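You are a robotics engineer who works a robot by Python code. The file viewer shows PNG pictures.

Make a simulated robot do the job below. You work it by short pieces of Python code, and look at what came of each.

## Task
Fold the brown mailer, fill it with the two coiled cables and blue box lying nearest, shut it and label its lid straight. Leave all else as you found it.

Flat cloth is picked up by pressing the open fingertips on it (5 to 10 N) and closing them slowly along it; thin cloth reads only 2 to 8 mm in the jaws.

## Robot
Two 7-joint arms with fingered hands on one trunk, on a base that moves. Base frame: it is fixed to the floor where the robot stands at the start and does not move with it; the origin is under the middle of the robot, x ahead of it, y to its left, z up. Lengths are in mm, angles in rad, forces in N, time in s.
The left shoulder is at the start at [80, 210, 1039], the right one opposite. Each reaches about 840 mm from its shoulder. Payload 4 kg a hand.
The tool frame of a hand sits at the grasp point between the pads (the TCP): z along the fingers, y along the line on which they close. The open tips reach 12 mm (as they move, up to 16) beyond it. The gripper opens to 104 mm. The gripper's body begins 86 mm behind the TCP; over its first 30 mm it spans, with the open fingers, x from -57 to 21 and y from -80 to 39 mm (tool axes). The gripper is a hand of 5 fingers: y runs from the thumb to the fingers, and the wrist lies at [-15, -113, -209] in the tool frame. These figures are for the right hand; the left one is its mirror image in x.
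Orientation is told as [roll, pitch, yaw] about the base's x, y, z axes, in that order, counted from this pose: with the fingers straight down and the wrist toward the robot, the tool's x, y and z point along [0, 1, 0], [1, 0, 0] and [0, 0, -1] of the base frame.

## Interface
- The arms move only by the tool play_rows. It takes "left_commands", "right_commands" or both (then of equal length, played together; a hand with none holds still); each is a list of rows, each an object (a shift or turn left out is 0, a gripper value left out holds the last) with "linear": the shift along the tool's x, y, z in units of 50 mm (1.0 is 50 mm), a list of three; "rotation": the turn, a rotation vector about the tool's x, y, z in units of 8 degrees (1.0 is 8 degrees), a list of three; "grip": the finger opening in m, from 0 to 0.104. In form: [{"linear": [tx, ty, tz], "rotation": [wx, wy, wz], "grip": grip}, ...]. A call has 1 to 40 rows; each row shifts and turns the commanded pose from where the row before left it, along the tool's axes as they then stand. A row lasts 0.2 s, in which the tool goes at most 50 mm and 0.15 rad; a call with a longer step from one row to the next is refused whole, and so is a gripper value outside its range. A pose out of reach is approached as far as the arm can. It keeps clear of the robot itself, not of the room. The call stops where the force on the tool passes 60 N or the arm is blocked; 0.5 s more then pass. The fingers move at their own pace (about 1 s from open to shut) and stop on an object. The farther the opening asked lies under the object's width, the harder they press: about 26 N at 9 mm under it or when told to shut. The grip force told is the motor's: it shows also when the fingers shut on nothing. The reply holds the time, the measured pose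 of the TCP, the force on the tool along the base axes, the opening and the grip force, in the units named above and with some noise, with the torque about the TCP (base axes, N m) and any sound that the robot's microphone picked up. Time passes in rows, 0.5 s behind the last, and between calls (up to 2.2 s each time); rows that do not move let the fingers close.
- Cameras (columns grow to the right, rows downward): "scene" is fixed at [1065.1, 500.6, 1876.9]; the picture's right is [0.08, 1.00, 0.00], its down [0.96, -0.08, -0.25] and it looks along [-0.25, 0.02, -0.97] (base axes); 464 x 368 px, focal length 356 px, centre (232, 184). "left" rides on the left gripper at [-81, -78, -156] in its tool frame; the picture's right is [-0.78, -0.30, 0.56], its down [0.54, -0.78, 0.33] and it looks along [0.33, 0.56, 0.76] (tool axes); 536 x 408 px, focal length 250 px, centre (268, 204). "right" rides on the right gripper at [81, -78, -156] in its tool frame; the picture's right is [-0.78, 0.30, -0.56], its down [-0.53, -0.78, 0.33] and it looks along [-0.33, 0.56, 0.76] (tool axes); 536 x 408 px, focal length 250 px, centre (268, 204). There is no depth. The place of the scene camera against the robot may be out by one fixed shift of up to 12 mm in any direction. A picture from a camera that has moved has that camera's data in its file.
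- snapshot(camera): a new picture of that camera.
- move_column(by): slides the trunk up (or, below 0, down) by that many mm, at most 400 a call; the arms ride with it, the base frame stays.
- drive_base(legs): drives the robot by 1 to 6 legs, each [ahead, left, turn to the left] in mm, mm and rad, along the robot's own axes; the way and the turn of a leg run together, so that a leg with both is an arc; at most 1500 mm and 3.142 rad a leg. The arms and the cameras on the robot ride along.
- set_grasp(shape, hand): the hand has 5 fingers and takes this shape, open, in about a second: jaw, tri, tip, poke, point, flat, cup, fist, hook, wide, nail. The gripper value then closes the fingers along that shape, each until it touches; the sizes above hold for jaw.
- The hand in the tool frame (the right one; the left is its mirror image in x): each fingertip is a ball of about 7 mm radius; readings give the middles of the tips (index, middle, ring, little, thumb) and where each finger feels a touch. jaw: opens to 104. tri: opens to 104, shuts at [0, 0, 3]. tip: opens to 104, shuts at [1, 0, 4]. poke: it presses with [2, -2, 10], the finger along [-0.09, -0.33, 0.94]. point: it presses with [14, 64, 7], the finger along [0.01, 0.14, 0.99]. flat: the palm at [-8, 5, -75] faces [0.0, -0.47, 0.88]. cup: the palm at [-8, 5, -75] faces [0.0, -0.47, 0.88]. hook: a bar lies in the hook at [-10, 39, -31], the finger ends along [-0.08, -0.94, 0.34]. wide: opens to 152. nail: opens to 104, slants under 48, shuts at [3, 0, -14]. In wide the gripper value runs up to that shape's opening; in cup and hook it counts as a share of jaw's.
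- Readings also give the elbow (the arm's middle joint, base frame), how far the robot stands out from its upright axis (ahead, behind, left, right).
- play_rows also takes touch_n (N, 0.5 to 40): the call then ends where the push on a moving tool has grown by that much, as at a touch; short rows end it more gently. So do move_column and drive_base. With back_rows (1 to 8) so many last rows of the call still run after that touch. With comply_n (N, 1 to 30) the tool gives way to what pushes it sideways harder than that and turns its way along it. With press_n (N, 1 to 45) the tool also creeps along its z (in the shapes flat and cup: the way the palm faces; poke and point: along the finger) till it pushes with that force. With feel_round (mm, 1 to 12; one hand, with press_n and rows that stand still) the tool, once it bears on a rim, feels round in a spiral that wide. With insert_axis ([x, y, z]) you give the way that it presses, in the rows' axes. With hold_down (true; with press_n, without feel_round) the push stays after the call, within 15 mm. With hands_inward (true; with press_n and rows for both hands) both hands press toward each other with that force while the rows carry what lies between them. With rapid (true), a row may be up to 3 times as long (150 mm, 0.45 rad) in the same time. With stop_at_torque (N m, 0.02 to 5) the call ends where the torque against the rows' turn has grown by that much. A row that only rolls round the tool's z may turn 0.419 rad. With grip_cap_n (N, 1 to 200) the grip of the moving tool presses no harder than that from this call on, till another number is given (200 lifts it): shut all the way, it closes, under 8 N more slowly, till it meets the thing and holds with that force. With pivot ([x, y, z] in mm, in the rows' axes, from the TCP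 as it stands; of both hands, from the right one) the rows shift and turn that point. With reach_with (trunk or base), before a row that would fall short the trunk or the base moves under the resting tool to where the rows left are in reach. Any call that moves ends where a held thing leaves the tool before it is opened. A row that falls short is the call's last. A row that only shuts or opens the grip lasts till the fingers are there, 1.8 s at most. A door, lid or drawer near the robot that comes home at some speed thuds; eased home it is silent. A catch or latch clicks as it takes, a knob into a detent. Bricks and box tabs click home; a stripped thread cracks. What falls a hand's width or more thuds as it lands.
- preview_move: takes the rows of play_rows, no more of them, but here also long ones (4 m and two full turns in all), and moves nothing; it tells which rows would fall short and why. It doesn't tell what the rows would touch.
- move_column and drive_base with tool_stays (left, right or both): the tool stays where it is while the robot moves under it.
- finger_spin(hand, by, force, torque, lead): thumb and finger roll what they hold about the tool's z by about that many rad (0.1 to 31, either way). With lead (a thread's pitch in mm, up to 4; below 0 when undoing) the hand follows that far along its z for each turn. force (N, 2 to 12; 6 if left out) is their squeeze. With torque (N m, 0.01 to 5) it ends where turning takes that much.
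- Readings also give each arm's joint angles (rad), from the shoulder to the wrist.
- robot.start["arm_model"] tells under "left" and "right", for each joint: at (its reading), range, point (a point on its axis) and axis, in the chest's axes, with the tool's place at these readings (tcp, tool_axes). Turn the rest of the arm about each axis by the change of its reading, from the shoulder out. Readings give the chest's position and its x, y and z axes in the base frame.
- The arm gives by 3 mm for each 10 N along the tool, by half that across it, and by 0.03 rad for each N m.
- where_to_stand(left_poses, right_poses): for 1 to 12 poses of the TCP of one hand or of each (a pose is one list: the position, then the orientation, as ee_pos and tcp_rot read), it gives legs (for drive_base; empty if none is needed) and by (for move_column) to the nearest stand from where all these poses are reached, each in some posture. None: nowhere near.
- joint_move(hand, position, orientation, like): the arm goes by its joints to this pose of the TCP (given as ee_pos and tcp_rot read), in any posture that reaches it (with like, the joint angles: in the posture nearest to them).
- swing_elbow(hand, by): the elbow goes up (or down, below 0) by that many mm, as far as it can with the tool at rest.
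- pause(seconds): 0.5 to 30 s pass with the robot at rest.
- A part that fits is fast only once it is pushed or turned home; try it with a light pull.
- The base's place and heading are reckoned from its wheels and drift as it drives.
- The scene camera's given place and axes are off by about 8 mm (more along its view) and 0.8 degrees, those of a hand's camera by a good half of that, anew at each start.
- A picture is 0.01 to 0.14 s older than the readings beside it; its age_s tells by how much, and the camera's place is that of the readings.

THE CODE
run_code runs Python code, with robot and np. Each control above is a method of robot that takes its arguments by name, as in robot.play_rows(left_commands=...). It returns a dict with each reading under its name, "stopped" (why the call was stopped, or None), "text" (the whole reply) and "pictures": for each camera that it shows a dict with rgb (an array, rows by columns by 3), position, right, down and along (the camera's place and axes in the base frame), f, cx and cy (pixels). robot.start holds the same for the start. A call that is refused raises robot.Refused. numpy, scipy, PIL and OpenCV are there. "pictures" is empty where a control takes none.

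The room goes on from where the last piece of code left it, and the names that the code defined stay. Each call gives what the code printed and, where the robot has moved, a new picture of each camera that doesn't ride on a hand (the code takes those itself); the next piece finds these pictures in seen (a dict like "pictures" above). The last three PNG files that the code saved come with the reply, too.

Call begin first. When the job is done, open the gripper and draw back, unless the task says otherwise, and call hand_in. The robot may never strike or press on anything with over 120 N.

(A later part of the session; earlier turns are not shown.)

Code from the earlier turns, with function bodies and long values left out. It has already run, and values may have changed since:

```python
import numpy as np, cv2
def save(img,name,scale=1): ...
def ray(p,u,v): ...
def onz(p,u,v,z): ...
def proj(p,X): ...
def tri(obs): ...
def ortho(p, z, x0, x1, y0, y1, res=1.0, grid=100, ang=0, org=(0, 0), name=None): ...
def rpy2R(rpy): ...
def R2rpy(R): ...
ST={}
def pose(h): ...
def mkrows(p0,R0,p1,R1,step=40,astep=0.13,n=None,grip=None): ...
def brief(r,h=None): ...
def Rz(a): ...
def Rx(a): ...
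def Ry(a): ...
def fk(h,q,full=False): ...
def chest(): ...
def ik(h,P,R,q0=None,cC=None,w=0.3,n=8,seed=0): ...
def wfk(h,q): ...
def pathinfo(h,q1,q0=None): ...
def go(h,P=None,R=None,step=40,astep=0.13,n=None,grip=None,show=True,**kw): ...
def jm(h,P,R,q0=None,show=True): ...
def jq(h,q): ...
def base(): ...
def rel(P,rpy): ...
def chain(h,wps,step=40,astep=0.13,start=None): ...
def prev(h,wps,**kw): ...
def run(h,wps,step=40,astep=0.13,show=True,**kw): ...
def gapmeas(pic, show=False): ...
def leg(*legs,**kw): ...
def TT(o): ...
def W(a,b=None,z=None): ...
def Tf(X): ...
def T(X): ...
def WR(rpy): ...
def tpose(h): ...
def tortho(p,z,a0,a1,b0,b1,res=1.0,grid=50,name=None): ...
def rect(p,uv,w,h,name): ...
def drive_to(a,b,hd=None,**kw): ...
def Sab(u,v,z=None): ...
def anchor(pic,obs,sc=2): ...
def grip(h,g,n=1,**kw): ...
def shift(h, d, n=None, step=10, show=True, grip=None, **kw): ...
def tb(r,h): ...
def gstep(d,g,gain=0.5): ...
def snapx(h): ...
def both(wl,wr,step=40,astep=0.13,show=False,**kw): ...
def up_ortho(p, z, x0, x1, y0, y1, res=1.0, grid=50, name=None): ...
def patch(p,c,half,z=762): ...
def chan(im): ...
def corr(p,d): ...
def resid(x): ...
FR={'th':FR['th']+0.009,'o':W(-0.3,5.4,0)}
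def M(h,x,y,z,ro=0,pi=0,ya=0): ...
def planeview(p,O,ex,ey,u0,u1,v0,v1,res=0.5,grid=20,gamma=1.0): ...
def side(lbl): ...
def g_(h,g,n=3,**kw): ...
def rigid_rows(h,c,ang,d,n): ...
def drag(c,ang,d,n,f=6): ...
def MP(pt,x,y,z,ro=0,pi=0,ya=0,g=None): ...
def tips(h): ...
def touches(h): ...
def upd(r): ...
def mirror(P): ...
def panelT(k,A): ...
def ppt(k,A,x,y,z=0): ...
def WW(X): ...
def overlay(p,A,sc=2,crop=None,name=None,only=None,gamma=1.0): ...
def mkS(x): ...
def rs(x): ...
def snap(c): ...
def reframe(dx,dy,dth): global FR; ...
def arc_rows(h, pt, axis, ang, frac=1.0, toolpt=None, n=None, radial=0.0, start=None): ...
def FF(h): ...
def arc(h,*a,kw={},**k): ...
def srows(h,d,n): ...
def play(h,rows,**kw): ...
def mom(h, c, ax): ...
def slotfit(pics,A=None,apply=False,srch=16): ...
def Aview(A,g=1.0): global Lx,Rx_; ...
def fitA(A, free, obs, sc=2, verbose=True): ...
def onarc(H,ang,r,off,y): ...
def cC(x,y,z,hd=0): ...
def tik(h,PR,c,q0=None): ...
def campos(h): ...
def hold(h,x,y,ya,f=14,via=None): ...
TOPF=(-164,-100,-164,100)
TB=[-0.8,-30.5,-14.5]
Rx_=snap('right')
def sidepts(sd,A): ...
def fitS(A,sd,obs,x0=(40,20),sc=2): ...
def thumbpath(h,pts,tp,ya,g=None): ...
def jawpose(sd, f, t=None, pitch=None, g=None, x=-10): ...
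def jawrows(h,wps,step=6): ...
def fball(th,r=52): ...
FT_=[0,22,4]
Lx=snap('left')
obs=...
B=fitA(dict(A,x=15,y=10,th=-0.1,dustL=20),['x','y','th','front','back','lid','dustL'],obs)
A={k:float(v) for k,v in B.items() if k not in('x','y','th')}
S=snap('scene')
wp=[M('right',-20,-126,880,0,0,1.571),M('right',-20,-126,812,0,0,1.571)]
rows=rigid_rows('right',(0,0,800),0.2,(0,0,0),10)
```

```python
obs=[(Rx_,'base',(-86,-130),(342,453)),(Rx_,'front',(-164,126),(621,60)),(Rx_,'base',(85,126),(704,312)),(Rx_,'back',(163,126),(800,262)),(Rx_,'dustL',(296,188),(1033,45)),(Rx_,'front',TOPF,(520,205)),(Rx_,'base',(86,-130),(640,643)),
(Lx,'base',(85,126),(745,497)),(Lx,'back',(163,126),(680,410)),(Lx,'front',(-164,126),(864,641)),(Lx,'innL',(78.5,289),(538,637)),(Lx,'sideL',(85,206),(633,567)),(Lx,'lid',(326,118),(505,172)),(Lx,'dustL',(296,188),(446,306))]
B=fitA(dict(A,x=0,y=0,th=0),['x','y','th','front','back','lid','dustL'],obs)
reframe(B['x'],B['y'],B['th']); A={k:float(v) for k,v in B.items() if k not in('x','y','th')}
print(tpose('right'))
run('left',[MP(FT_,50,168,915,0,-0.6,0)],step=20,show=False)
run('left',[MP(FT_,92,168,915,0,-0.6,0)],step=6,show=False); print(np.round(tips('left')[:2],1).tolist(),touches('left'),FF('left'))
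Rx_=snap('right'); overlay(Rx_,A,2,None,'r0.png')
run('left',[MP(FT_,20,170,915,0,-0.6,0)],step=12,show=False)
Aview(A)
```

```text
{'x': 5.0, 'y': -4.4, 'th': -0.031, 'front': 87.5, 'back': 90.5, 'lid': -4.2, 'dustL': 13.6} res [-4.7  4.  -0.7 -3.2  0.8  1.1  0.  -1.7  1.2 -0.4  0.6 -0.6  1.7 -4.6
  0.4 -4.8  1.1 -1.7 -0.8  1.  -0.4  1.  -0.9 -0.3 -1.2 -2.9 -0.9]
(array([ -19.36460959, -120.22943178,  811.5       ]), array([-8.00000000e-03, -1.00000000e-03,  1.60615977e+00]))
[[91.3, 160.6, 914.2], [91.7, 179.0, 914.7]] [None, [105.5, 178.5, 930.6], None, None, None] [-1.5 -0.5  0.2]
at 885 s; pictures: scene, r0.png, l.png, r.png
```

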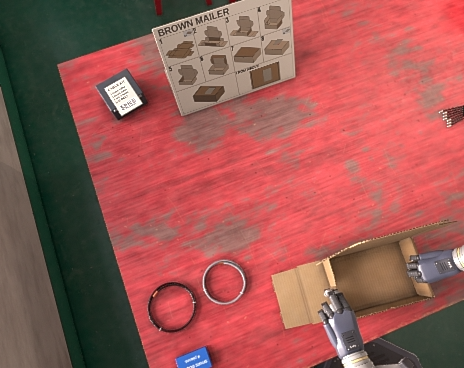

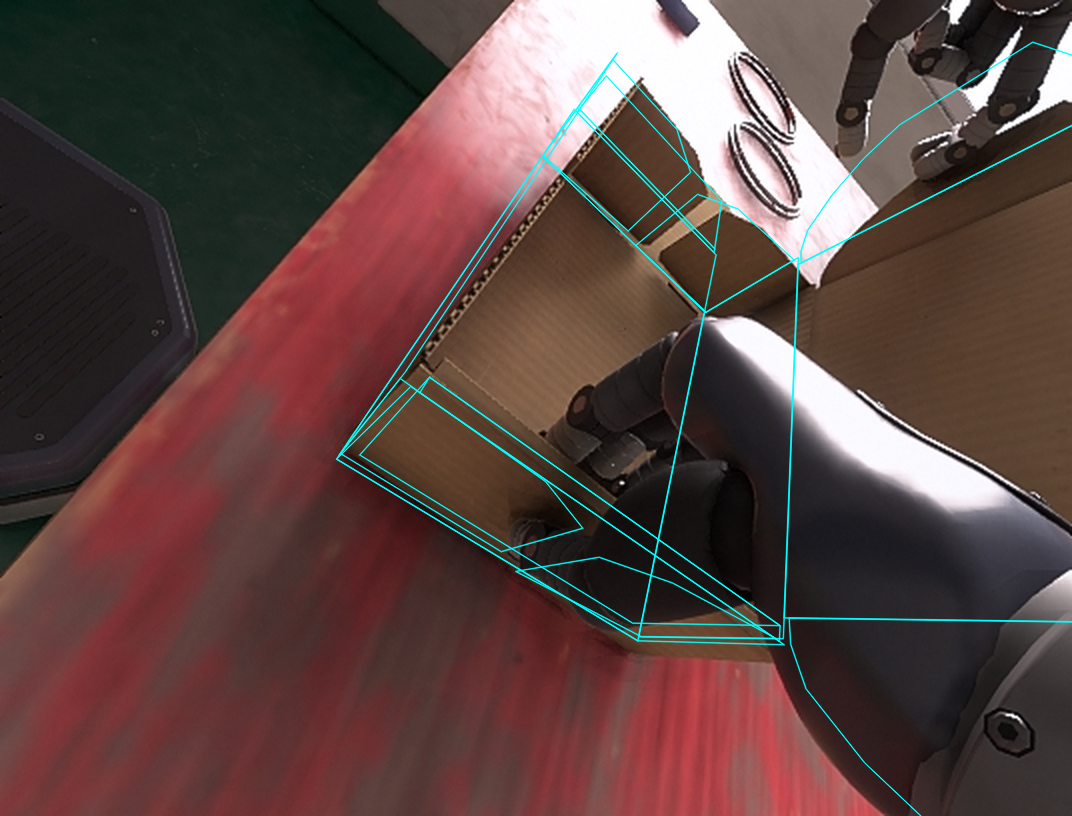

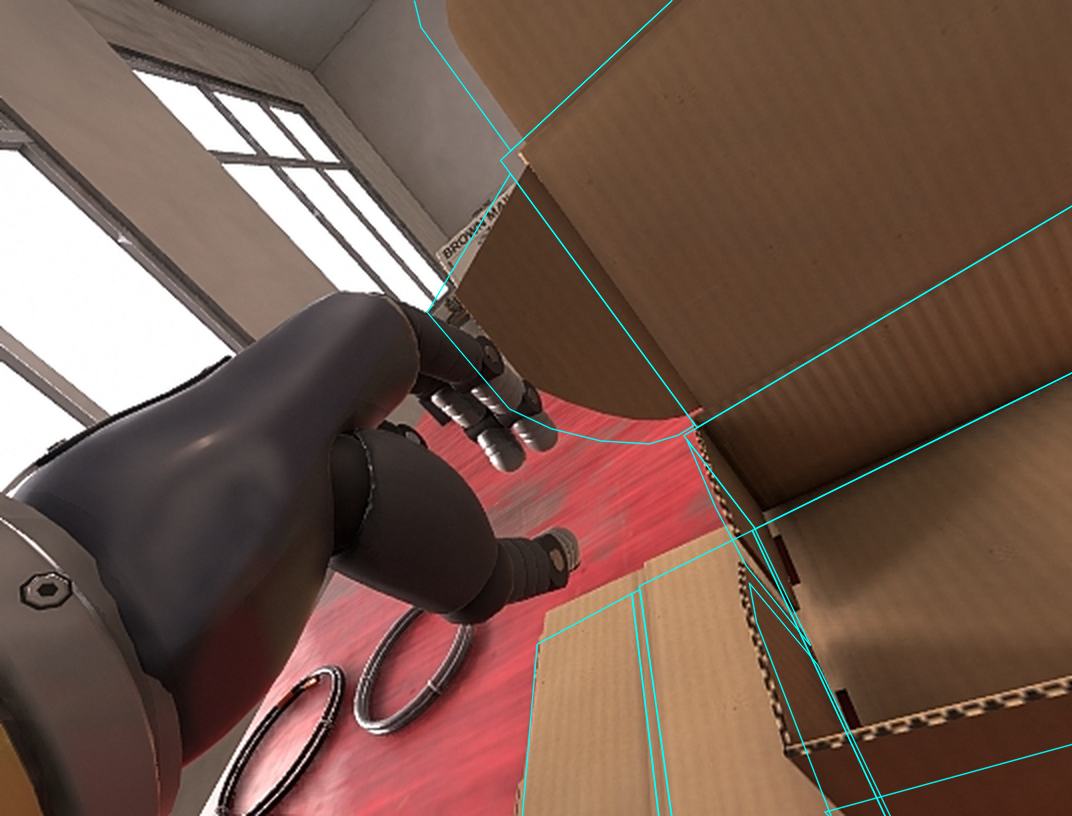

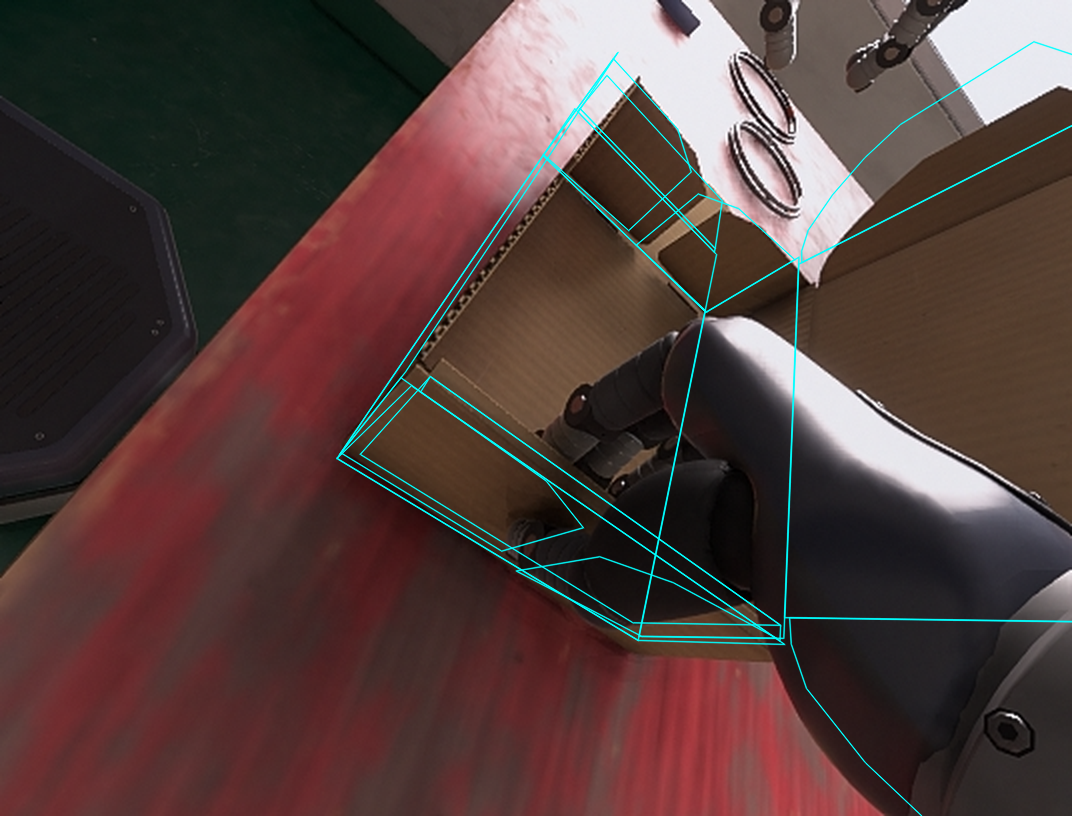

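```python
run('left',[MP(FT_,-30,175,915,0,-0.6,0.0)],step=15,show=False)
p,e=tpose('right')
rows=rigid_rows('right',(p[0],p[1],800),0.13,(0,0,0),8)
r=play('right',rows+[{}]*2)
rows=rigid_rows('right',(p[0],p[1],800),-0.06,(0,0,0),3)
r=play('right',rows+[{}]*2)
play('right',[{'grip':0.04}]*3)
shift('right',[0,0,70],step=15,show=False)
run('right',[M('right',-45,-100,900,0,-0.15,1.3)],step=20,show=False)
upd(robot.set_grasp(shape='fist',hand='right'))
Aview(A)
```

```text
right T [ -19.3 -121.   810.2] [-1.000e-03 -2.000e-03  1.737e+00] F [-0.4  0.1  0.1] w 3.1 gf 20.4 touch [[4.9, 4.1, 4.2], [-10.0, 1.5, 3.8], [-26.5, -0.5, -2.5], None, [-2.6, -6.2, 1.8]]
    tips [[-25.0, -112.5, 807.0], [-16.8, -131.9, 808.5]] touches [[-24.8, -117.8, 806.0], [-9.7, -117.9, 806.4], [6.9, -117.1, 812.7], None, [-15.7, -126.7, 808.4]] other F [ 0.2  0.5 -0.3]
right T [ -20.  -122.8  810.7] [-1.00e-03 -3.00e-03  1.68e+00] F [ 0.  -0.1  0.4] w 3.0 gf 20.4 touch [[5.8, 3.7, 5.2], [-10.2, 2.5, 3.5], [-25.8, 1.2, -0.7], [-42.6, -0.9, -11.5], [-1.2, -6.4, 3.1]]
    tips [[-25.5, -115.0, 807.2], [-17.8, -134.0, 807.9]] touches [[-26.2, -119.7, 805.5], [-10.1, -119.2, 807.2], [5.5, -118.8, 811.4], [22.5, -119.1, 822.2], [-18.1, -129.0, 807.6]] other F [-0.3 -0.4 -0.1]
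right T [ -20.  -122.8  810.8] [-0.002 -0.003  1.68 ] F [-0.5 -0.1  0.1] w 40.0 gf 0.0 touch None
    tips [[-28.4, -96.8, 806.5], [-17.2, -150.2, 807.3]] touches None other F [ 0.8  0.2 -0.5]
at 896 s; pictures: scene, l.png, r.png
```

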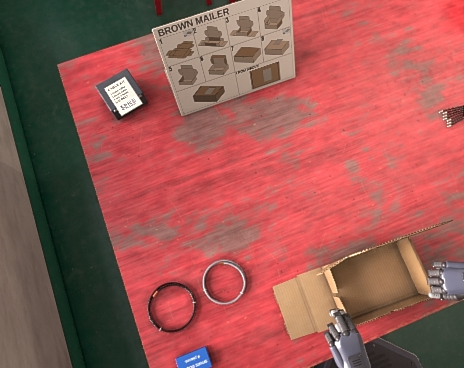

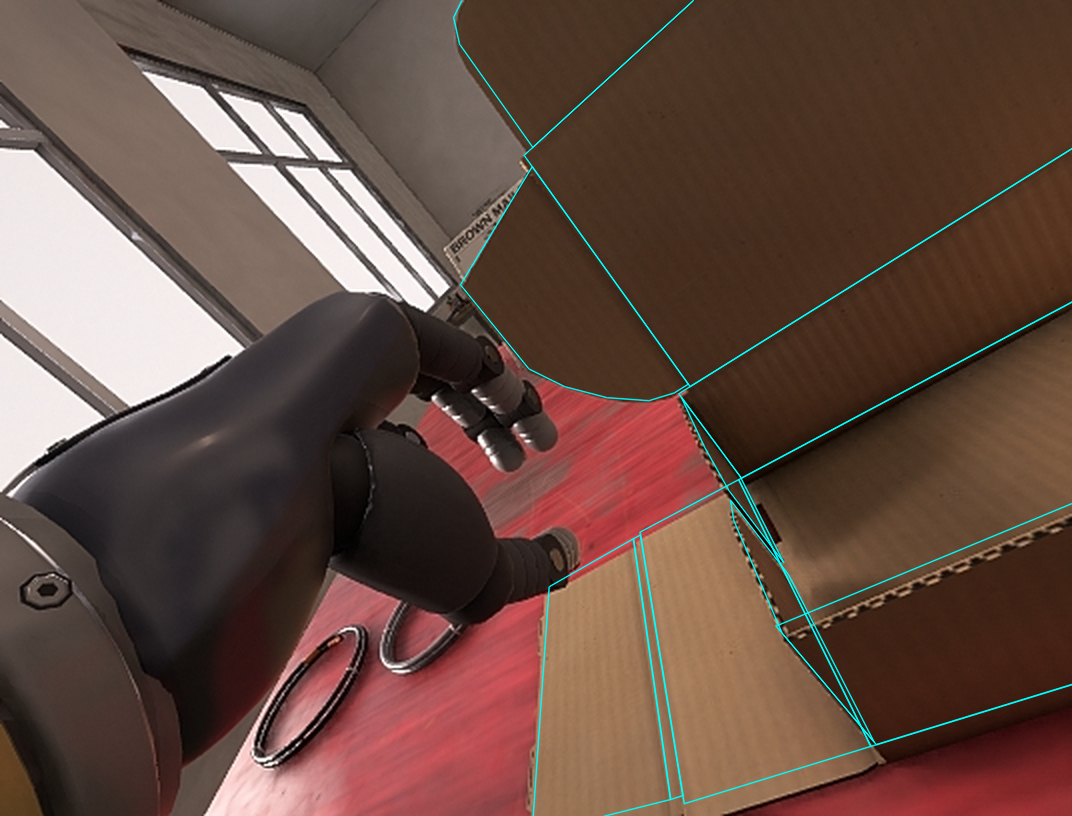

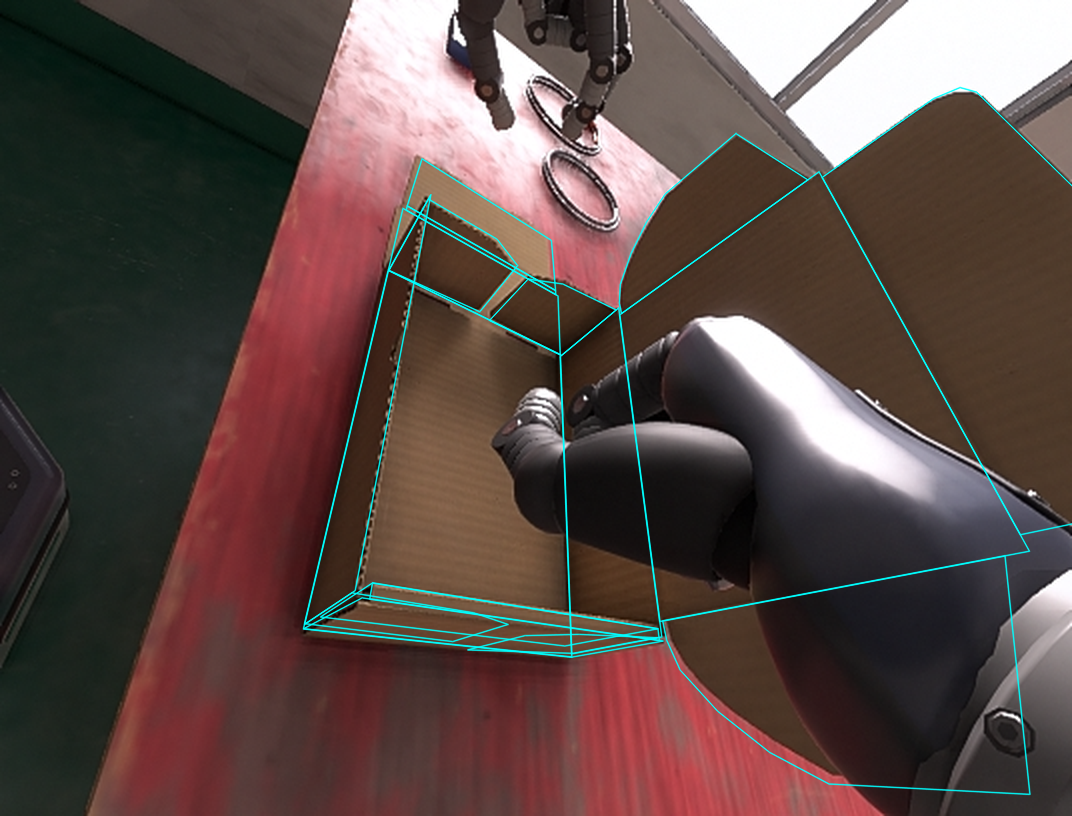

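```python
obs=[(Rx_,'base',(-86,-130),(304,630)),(Rx_,'front',(-164,126),(424,197)),(Rx_,'base',(85,126),(557,353)),(Rx_,'back',(163,126),(616,307)),(Rx_,'dustL',(296,188),(736,134)),(Rx_,'front',TOPF,(385,430)),(Rx_,'base',(86,-130),(573,654)),(Rx_,'innL',(-78.5,289),(417,155)),
(Lx,'base',(85,126),(744,486)),(Lx,'back',(163,126),(681,396)),(Lx,'front',(-164,126),(786,636)),(Lx,'innL',(78.5,289),(548,593)),(Lx,'sideL',(85,206),(641,543)),(Lx,'lid',(326,118),(520,161)),(Lx,'dustL',(296,188),(462,287)),(Lx,'base',(-86,128),(884,763))]
B=fitA(dict(A,x=0,y=0,th=0),['x','y','th','front','back','lid','dustL'],obs)
reframe(B['x'],B['y'],B['th']); A={k:float(v) for k,v in B.items() if k not in('x','y','th')}
hold('right',-12,-35,1.4,16)
run('left',[MP(FT_,50,168,915,0,-0.6,0)],step=20,show=False)
run('left',[MP(FT_,94,168,915,0,-0.6,0)],step=6,show=False); print(np.round(tips('left')[:2],1).tolist(),touches('left'),FF('left'))
Rx_=snap('right'); overlay(Rx_,A,2,None,'r0.png')
run('left',[MP(FT_,20,170,915,0,-0.6,0)],step=12,show=False)
Aview(A)
```

```text
{'x': -2.2, 'y': 0.3, 'th': 0.019, 'front': 87.9, 'back': 88.7, 'lid': -3.9, 'dustL': 11.6} res [-1.9  3.   0.5 -2.3 -0.3 -0.   0.3 -1.   0.6 -0.   0.2  0.2  1.7 -1.3
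 -0.1 -1.6 -1.2 -2.2  0.5 -0.4 -0.3 -0.6  1.3 -1.1 -1.9  0.9 -1.  -1.8
 -0.2 -0.5 -0.5]
5 every row is in reach
right T [-10.2 -37.9 747.4] [ 0.007 -0.016  1.4  ] F [-4.1 -5.4 16.1] w 0.3 gf 0.1 touch [None, None, None, None, [16.4, 17.8, -13.6]]
    tips [[-15.7, -43.6, 804.9], [-25.5, -15.9, 769.4]] touches [None, None, None, None, [-23.3, -17.8, 761.4]] other F [ 0.6 -0.1  0.5]
[[94.7, 158.5, 915.0], [94.0, 175.9, 915.4]] [None, [108.2, 176.5, 931.1], None, None, None] [-1.1  0.1 -0.6]
at 907 s; pictures: scene, r0.png, l.png, r.png
```

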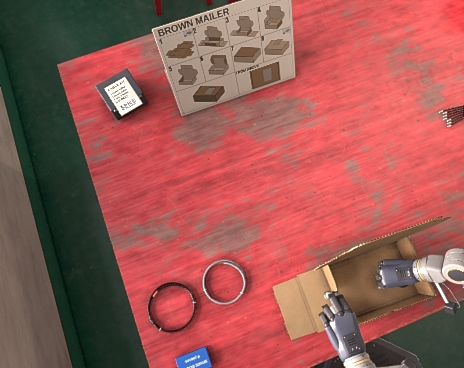

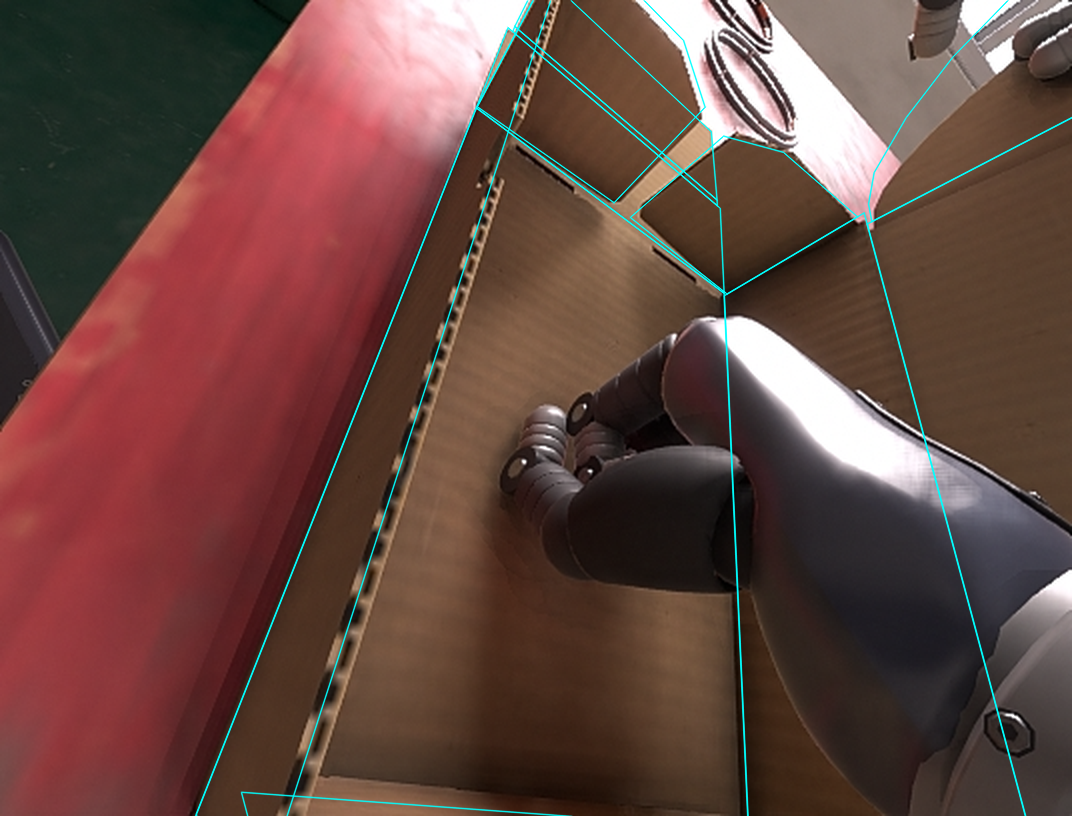

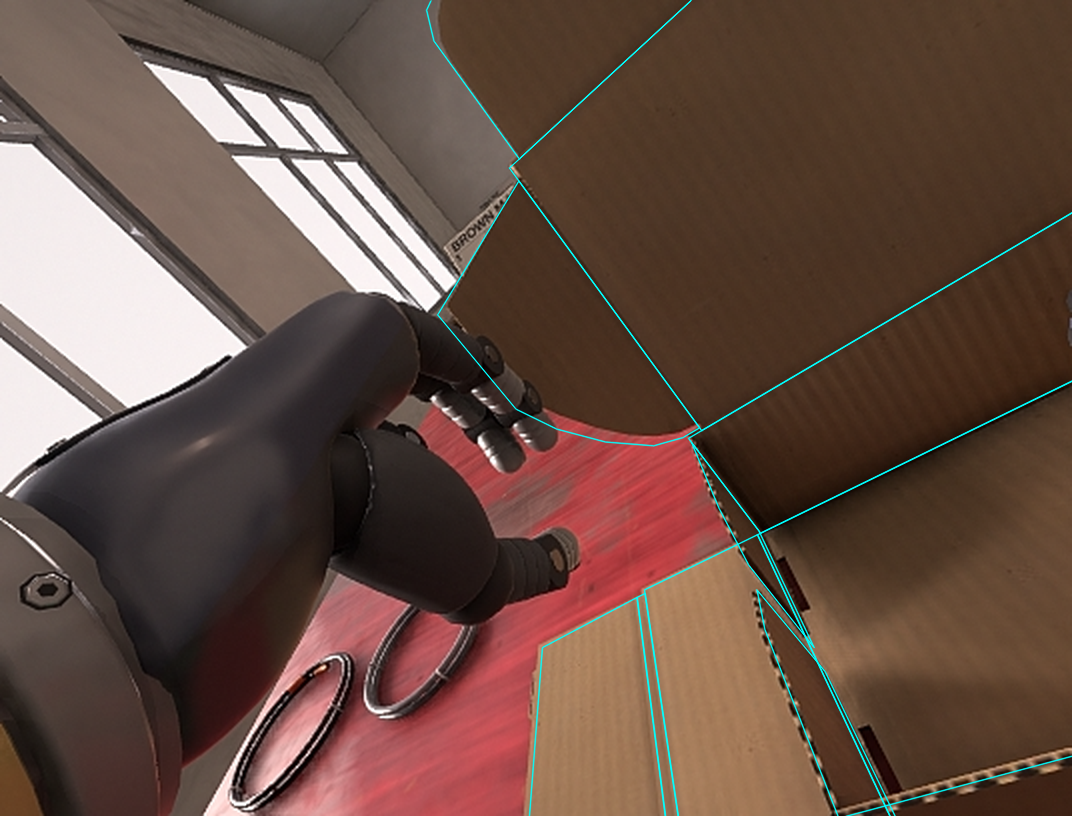

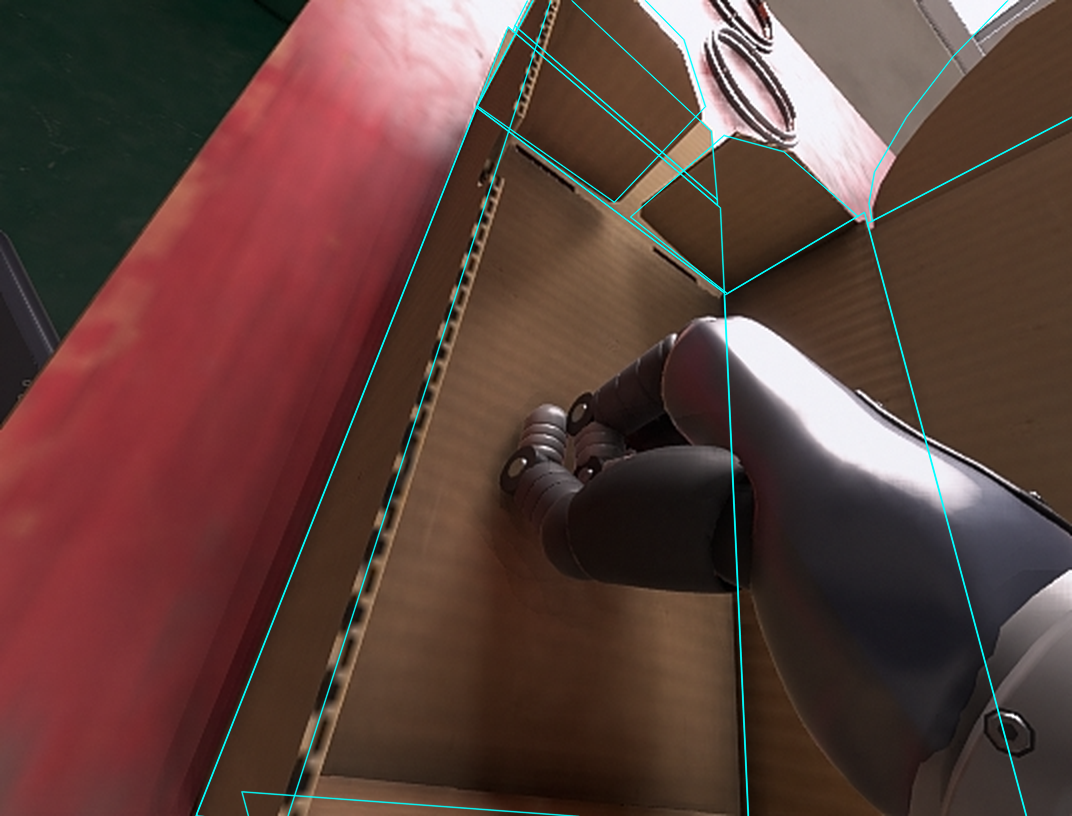

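```python
A['dustL']=0
run('left',[M('left',-50,230,900,0,-0.45,-0.7),M('left',-50,265,880,0,-0.45,-1.5)],step=25,show=False)
upd(robot.set_grasp(shape='nail',hand='left')); g_('left',0.046)
wp=[MP(TB,-55,308,830,0,-0.45,-1.571),MP(TB,-55,307,790,0,-0.45,-1.571)]
if prev('left',wp):
    run('left',wp,step=15)
    r=shift('left',[0,0,-24],step=3,touch_n=2.5); print(tips('left')[[0,4]],touches('left'))
    shift('left',[0,0,2.0],show=False)
    shift('right',[0,0,20],step=8,show=False)
    run('right',[M('right',-15,-36,880,0,0,1.4),M('right',-60,-36,890,0,0,0.6)],step=25,show=False)
    upd(robot.set_grasp(shape='tri',hand='right')); g_('right',0.03)
    wp=[M('right',-86,-36,880,0,0,0),M('right',-86.5,-36,822,0,0,0)]
    if prev('right',wp): run('right',wp[:1],step=25,show=False); run('right',wp[1:],step=12,touch_n=3)
    r=play('right',[{'grip':0.0}]*4,grip_cap_n=18)
Aview(A)
```

```text
4 every row is in reach
left pos [1178.9, 794.2, 789.6] rot [-0.004, -0.447, 2.021] F [0.2, 0.5, -0.1] w 46.3 gf 0.0
right_touch [None, None, None, None, [16.7, 16.7, -12.4]]
   q [0.852, 0.796, -0.714, 0.899, 1.553, -1.854, -1.737] elbow [-326.2  377.7  915.2]
left T [-53.5 274.3 771.7] [-0.002 -0.445 -1.563] F [0.1 0.3 1.2] w 46.4 gf 0.2 touch [None, None, None, None, [1.3, -54.8, -14.4]]
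  STOPPED stopped in row 8 (left hand): the force on the tool changed by as much as was asked; the commanded pose now lies on the row's line, as far along as the tool got
[[-54.18223322 252.93399487 797.60459007]
 [-55.10182788 308.86174902 772.48207703]] [None, None, None, None, [-52.6, 329.9, 761.1]]
7 every row is in reach
right pos [1073.8, 1087.4, 820.5] rot [0.003, 0.008, -2.692] F [0.0, 0.3, -0.3] w 29.8 gf 0.1
left_touch [None, None, None, None, [0.7, -54.8, -13.0]]
   q [0.469, 0.602, -1.309, 1.946, 0.082, -1.688, 0.96] elbow [-300.7 -292.2  886.4]
right T [-86.8 -35.6 820.4] [0.003 0.008 0.004] F [ 0.8 -0.2 -0.6] w 0.1 gf 18.1 touch [[8.8, -0.2, 3.8], [-11.5, -0.8, 4.2], None, None, [-0.2, -4.0, 2.2]]
    tips [[-82.7, -26.2, 816.6], [-94.8, -35.9, 817.6]] touches [[-87.1, -26.8, 816.6], [-87.6, -47.1, 816.2], None, None, [-90.8, -35.8, 818.2]] other F [-0.3  0.1  0.6]
at 934 s; pictures: scene, l.png, r.png
```

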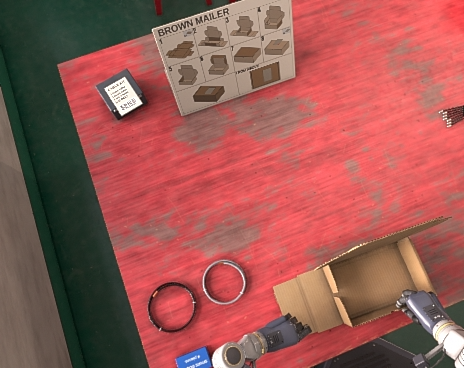

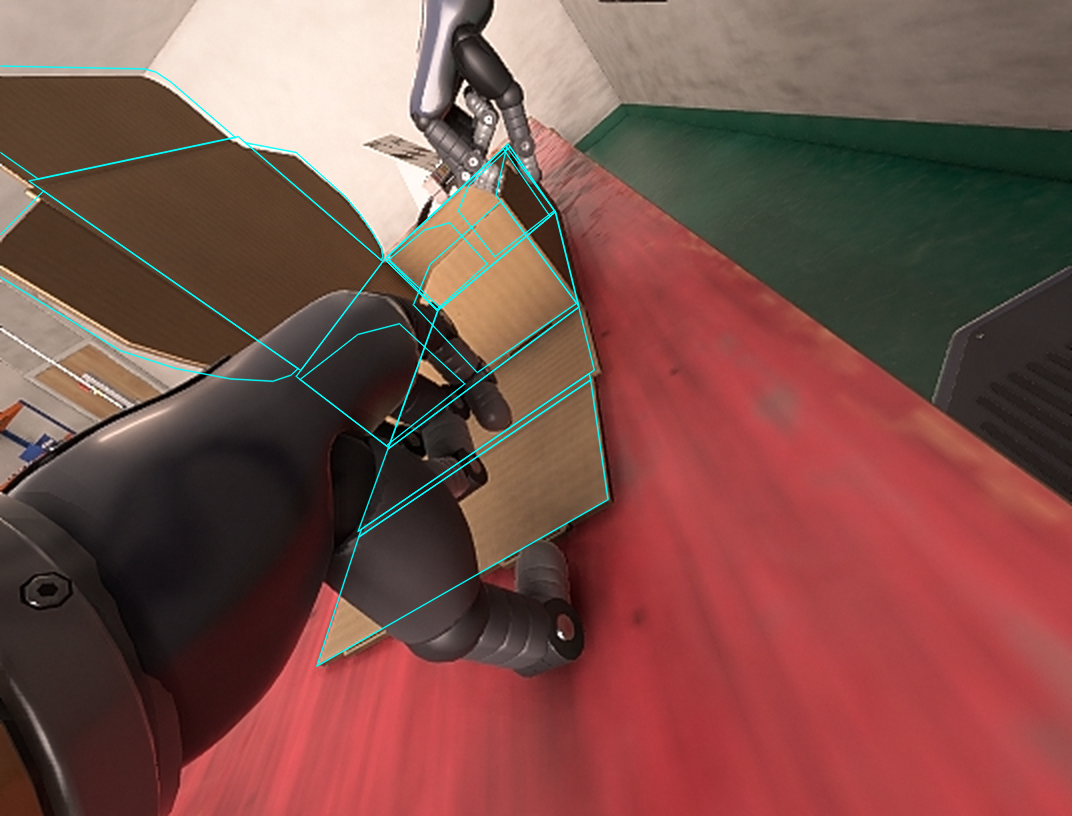

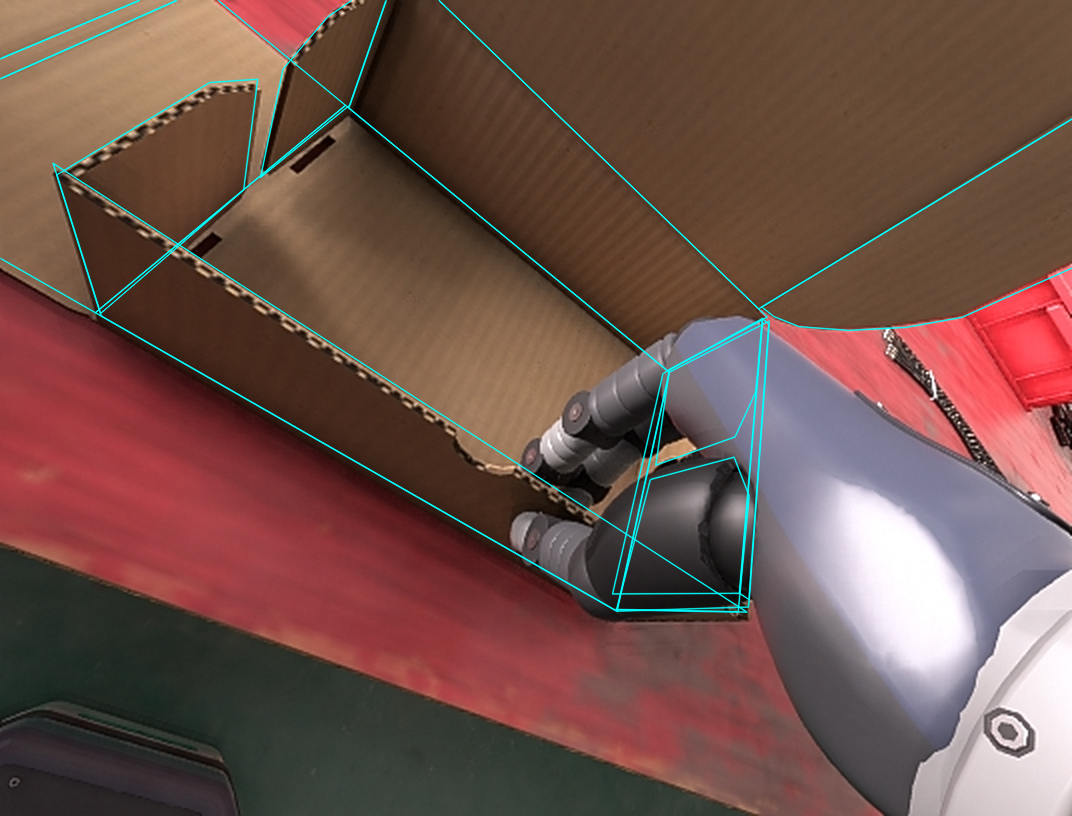

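```python
rows=arc_rows('right',(86,0,760),(0,1,0),10.8,frac=1.0,n=8)
r=play('right',rows+[{}]*2)
Lx=snap('left'); overlay(Lx,A,2,None,'l0.png')
r=shift('left',[0,-31,-0.5],step=5,touch_n=2); print(tips('left')[[0,4]],touches('left'))
Aview(A)
```

```text
right T [-72.1 -33.4 853.3] [0.008 0.19  0.007] F [-0.3  0.6 -1. ] w 0.1 gf 17.9 touch [[8.3, -0.4, 3.9], [-10.3, -1.8, 4.0], None, None, [-1.4, -4.2, 1.8]]
    tips [[-68.9, -26.2, 850.5], [-80.4, -33.9, 852.4]] touches [[-73.3, -25.0, 849.6], [-74.6, -43.6, 849.6], None, None, [-76.5, -34.8, 852.3]] other F [-0.5 -0.4  1.3]
left T [-53.1 242.7 772.5] [-0.004 -0.445 -1.573] F [-0.9  0.6  1.2] w 44.5 gf 0.1 touch [[-5.7, 27.1, -5.9], None, None, None, [1.0, -56.2, -12.3]]
[[-54.02331921 221.41535808 798.40613786]
 [-54.78912692 276.06993677 772.45694584]] [[-58.9, 220.8, 789.5], None, None, None, [-51.9, 298.8, 759.4]]
at 938 s; pictures: scene, l0.png, l.png, r.png
```

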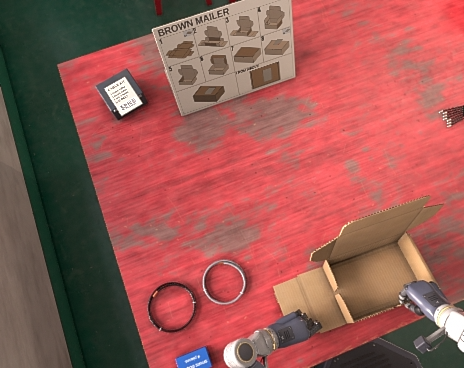

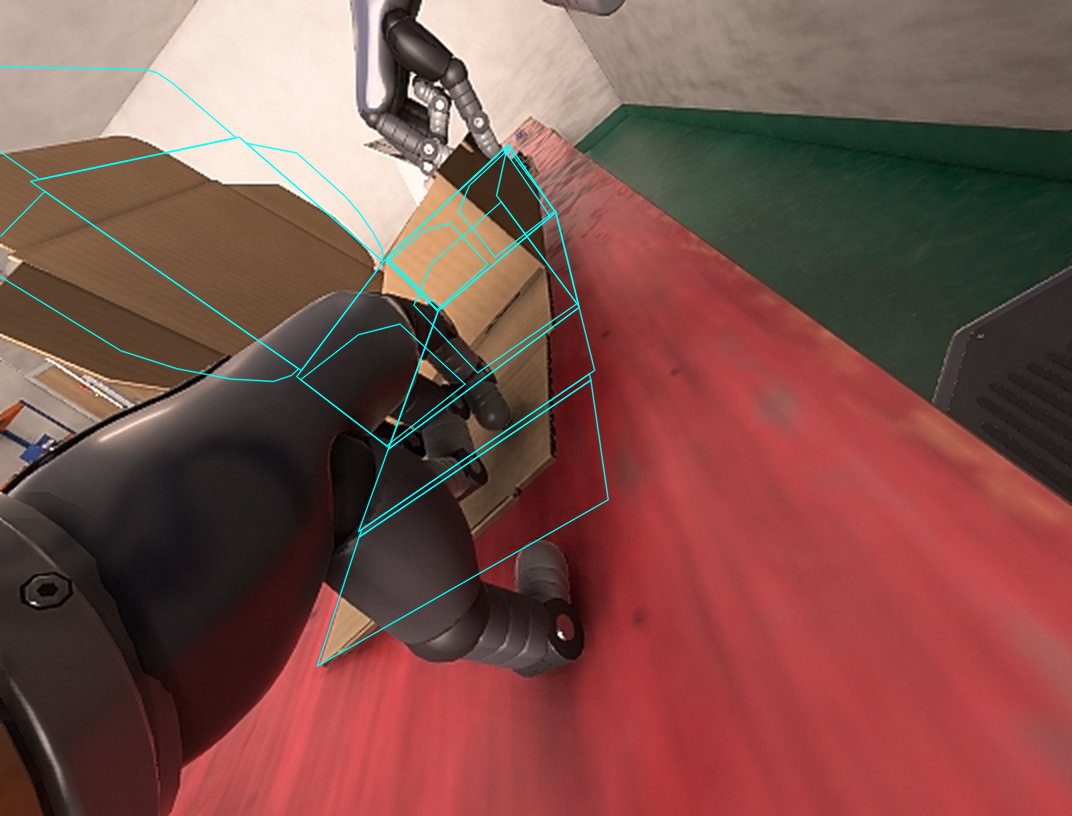

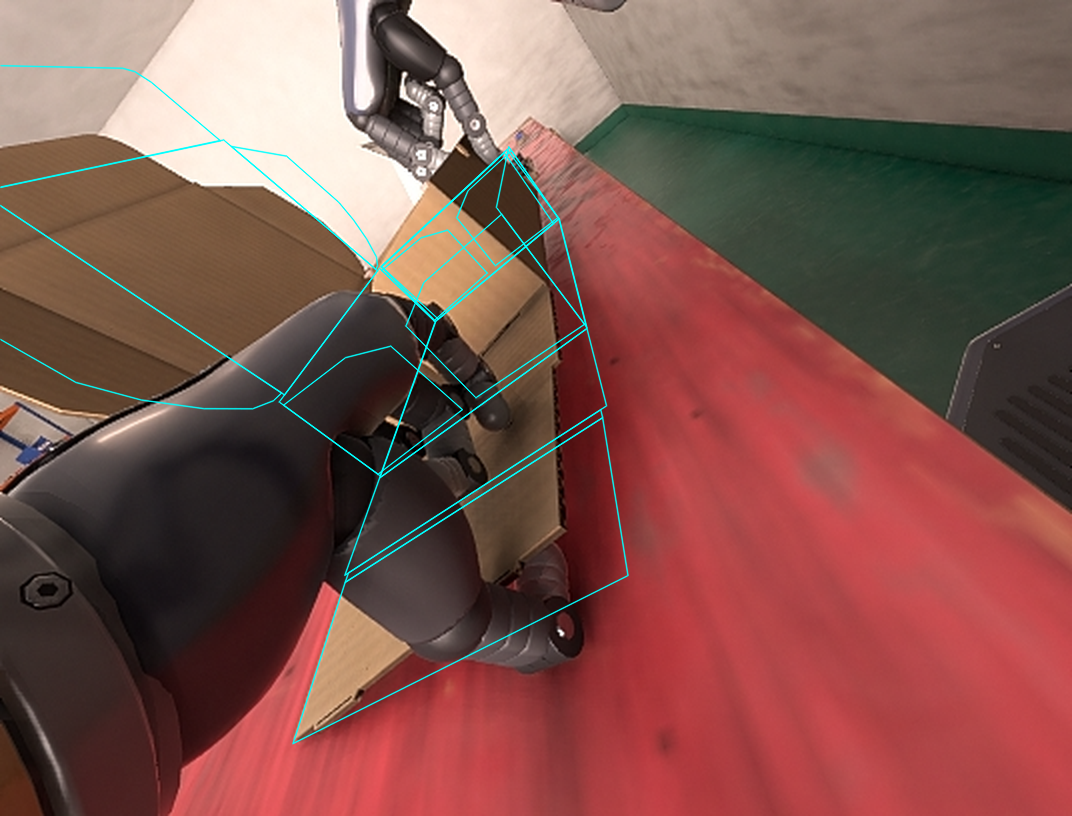

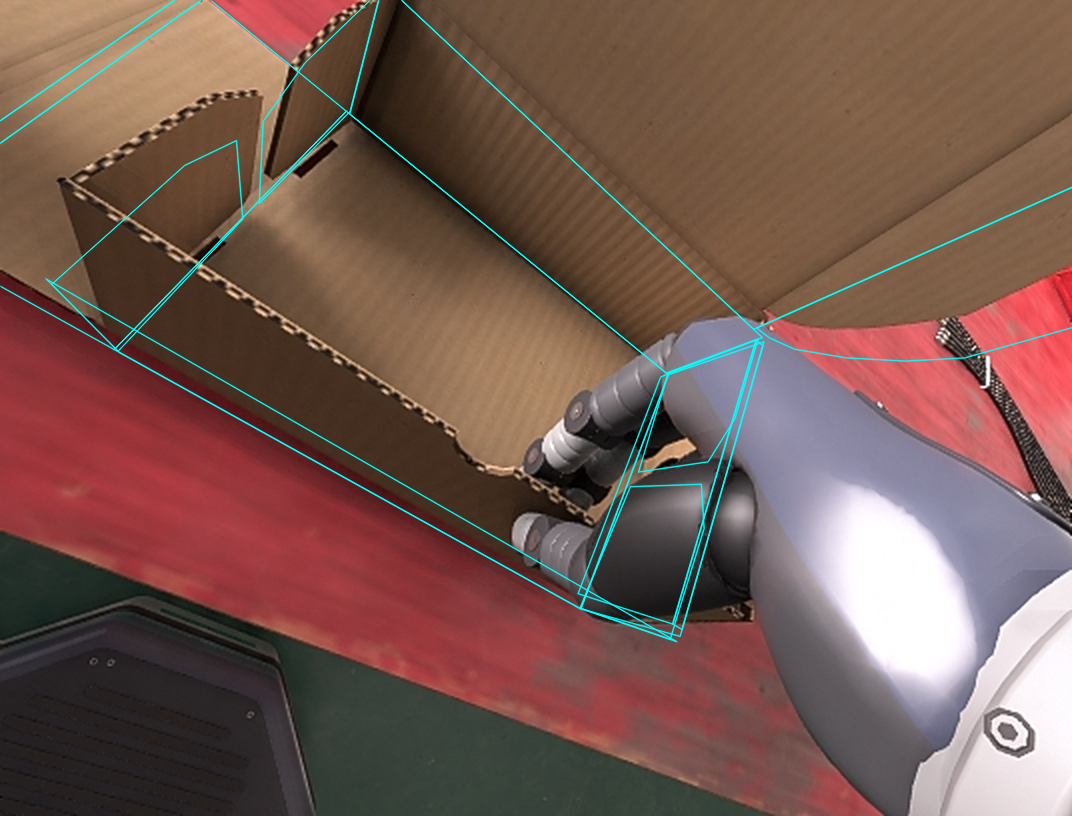

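```python
shift('left',[0,0,2],show=False)
rows=arc_rows('right',(86,0,760),(0,1,0),-10.6,frac=1.0,n=8)
r=play('right',rows+[{}]*2); print(touches('left'))
play('right',[{'grip':0.03}]*2)
run('right',[M('right',-86,-36,880,0,0,0),M('right',-30,-38,890,0,0,1.2)],step=20,show=False)
upd(robot.set_grasp(shape='fist',hand='right'))
hold('right',-12,-36,1.4,15)
Aview(A)
```

```text
right T [-85.6 -34.7 823.1] [0.004 0.006 0.007] F [-0.5  0.7  0.1] w 0.1 gf 17.9 touch [[7.7, -0.8, 3.4], [-8.7, -1.0, 3.3], None, None, [-1.4, -3.9, 3.1]]
    tips [[-81.9, -27.5, 820.9], [-93.9, -35.4, 820.0]] touches [[-86.4, -27.0, 819.7], [-86.5, -43.4, 819.8], None, None, [-89.5, -36.1, 820.0]] other F [-0.2  0.7  0.2]
[None, None, None, None, [-53.5, 276.9, 783.1]]
right T [-85.5 -34.7 823.1] [0.004 0.006 0.007] F [-0.   0.4 -0.3] w 30.1 gf 0.1 touch None
    tips [[-63.4, -25.3, 819.0], [-108.8, -35.0, 820.2]] touches None other F [-0.6 -0.4 -0.9]
5 every row is in reach
right T [-11.3 -37.4 749. ] [ 1.000e-03 -1.500e-02  1.399e+00] F [-1.2 -4.5 15. ] w 96.0 gf 0.1 touch [None, None, None, None, [16.1, 18.7, -14.1]]
    tips [[-18.2, -41.4, 806.7], [-27.8, -14.8, 771.4]] touches [None, None, None, None, [-24.0, -16.4, 763.4]] other F [ 0.1 -0.  -0.2]
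at 953 s; pictures: scene, l.png, r.png
```

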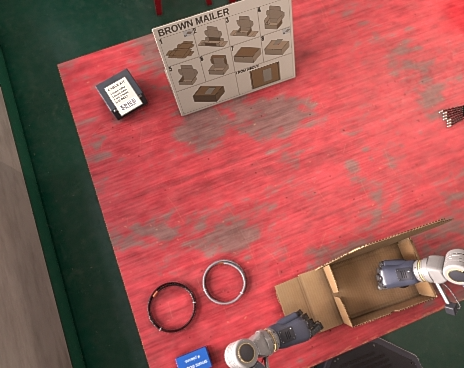

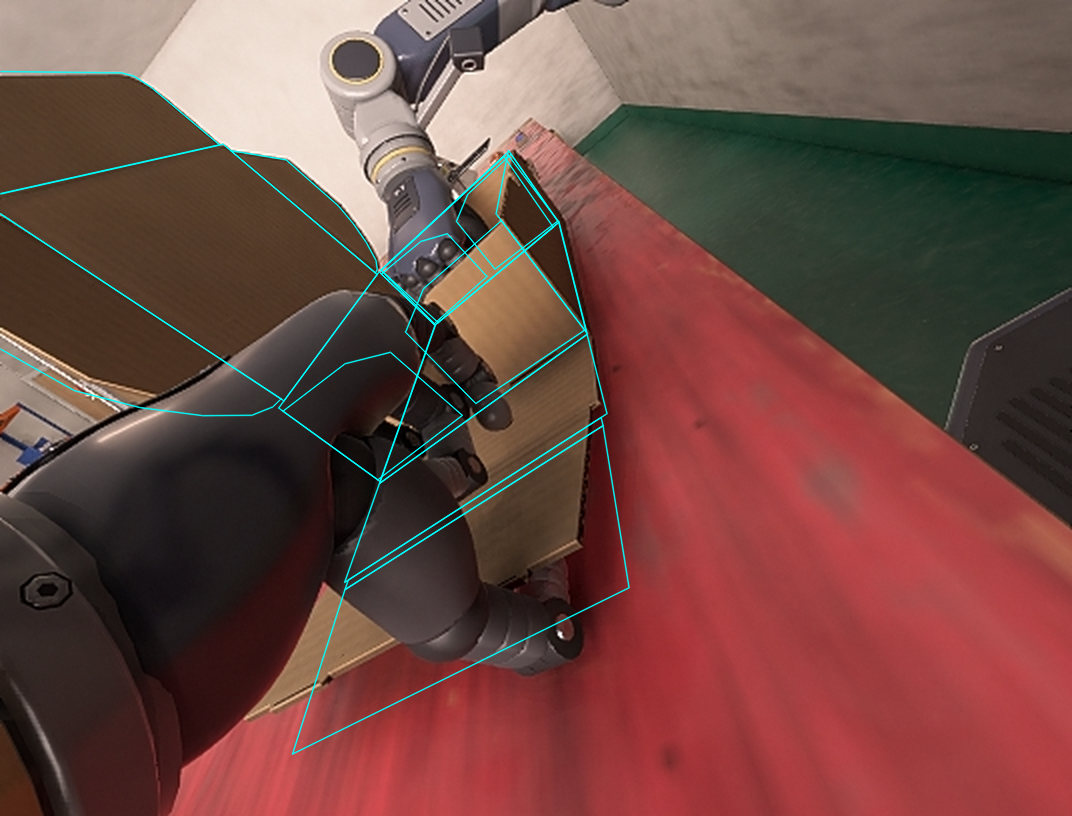

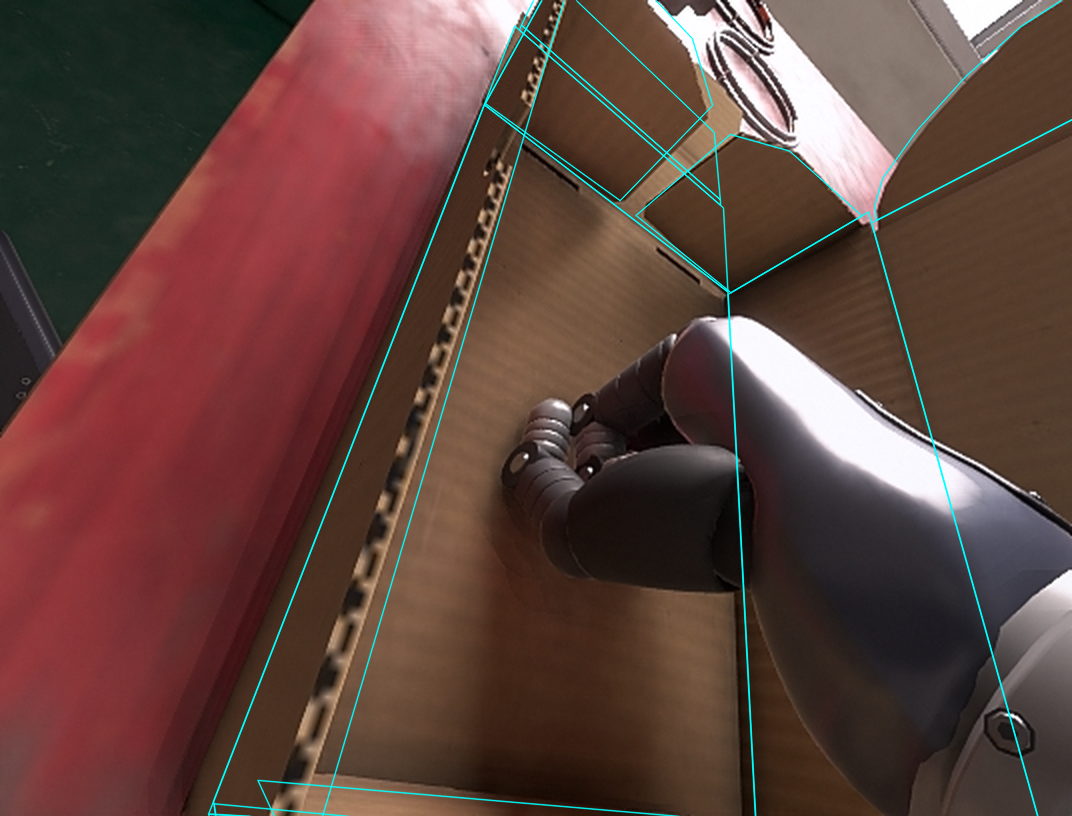

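```python
rows=arc_rows('left',(0,128,761),(1,0,0),40,frac=0.35,toolpt=TB)
r=play('left',rows+[{}]*2)
pts=[]
for s in np.linspace(0,0.34,4)[1:]:
    a=np.radians(46+45*s); rr=147-7*min(1,2*s)
    pts.append((-55+35*s,128+rr*np.cos(a),761+rr*np.sin(a),-0.21+0.1*s))
wp=thumbpath('left',pts,TB,-1.571)
if prev('left',wp): r=play('left',chain('left',wp,8,0.1)+[{}]*2); print(ST['left_joint angles'])
A.update(sideL=52,topL=13,innL=13,front=86); Aview(A)
```

```text
left T [-53.5 200.5 859.8] [ 0.    -0.201 -1.568] F [-1.3  0.4 -2.3] w 46.2 gf 0.1 touch [None, None, None, None, [-1.0, -24.2, -17.6]]
    tips [[-54.3, 173.5, 879.8], [-54.6, 234.0, 868.4]] touches [None, None, None, None, [-54.6, 227.7, 872.2]] other F [-0.7 -1.1 14.6]
3 every row is in reach
left T [-41.8 162.3 876.3] [ 0.    -0.18  -1.576] F [-0.2  0.2 -0.8] w 45.5 gf 0.1 touch [None, None, None, None, [-1.2, -24.0, -16.0]]
    tips [[-42.8, 134.9, 895.7], [-43.2, 193.7, 885.4]] touches [None, None, None, None, [-42.9, 188.8, 887.7]] other F [-1.1 -1.  14. ]
[0.663, 0.845, -0.754, 1.372, 1.426, -1.754, -1.176]
at 958 s; pictures: scene, l.png, r.png
```

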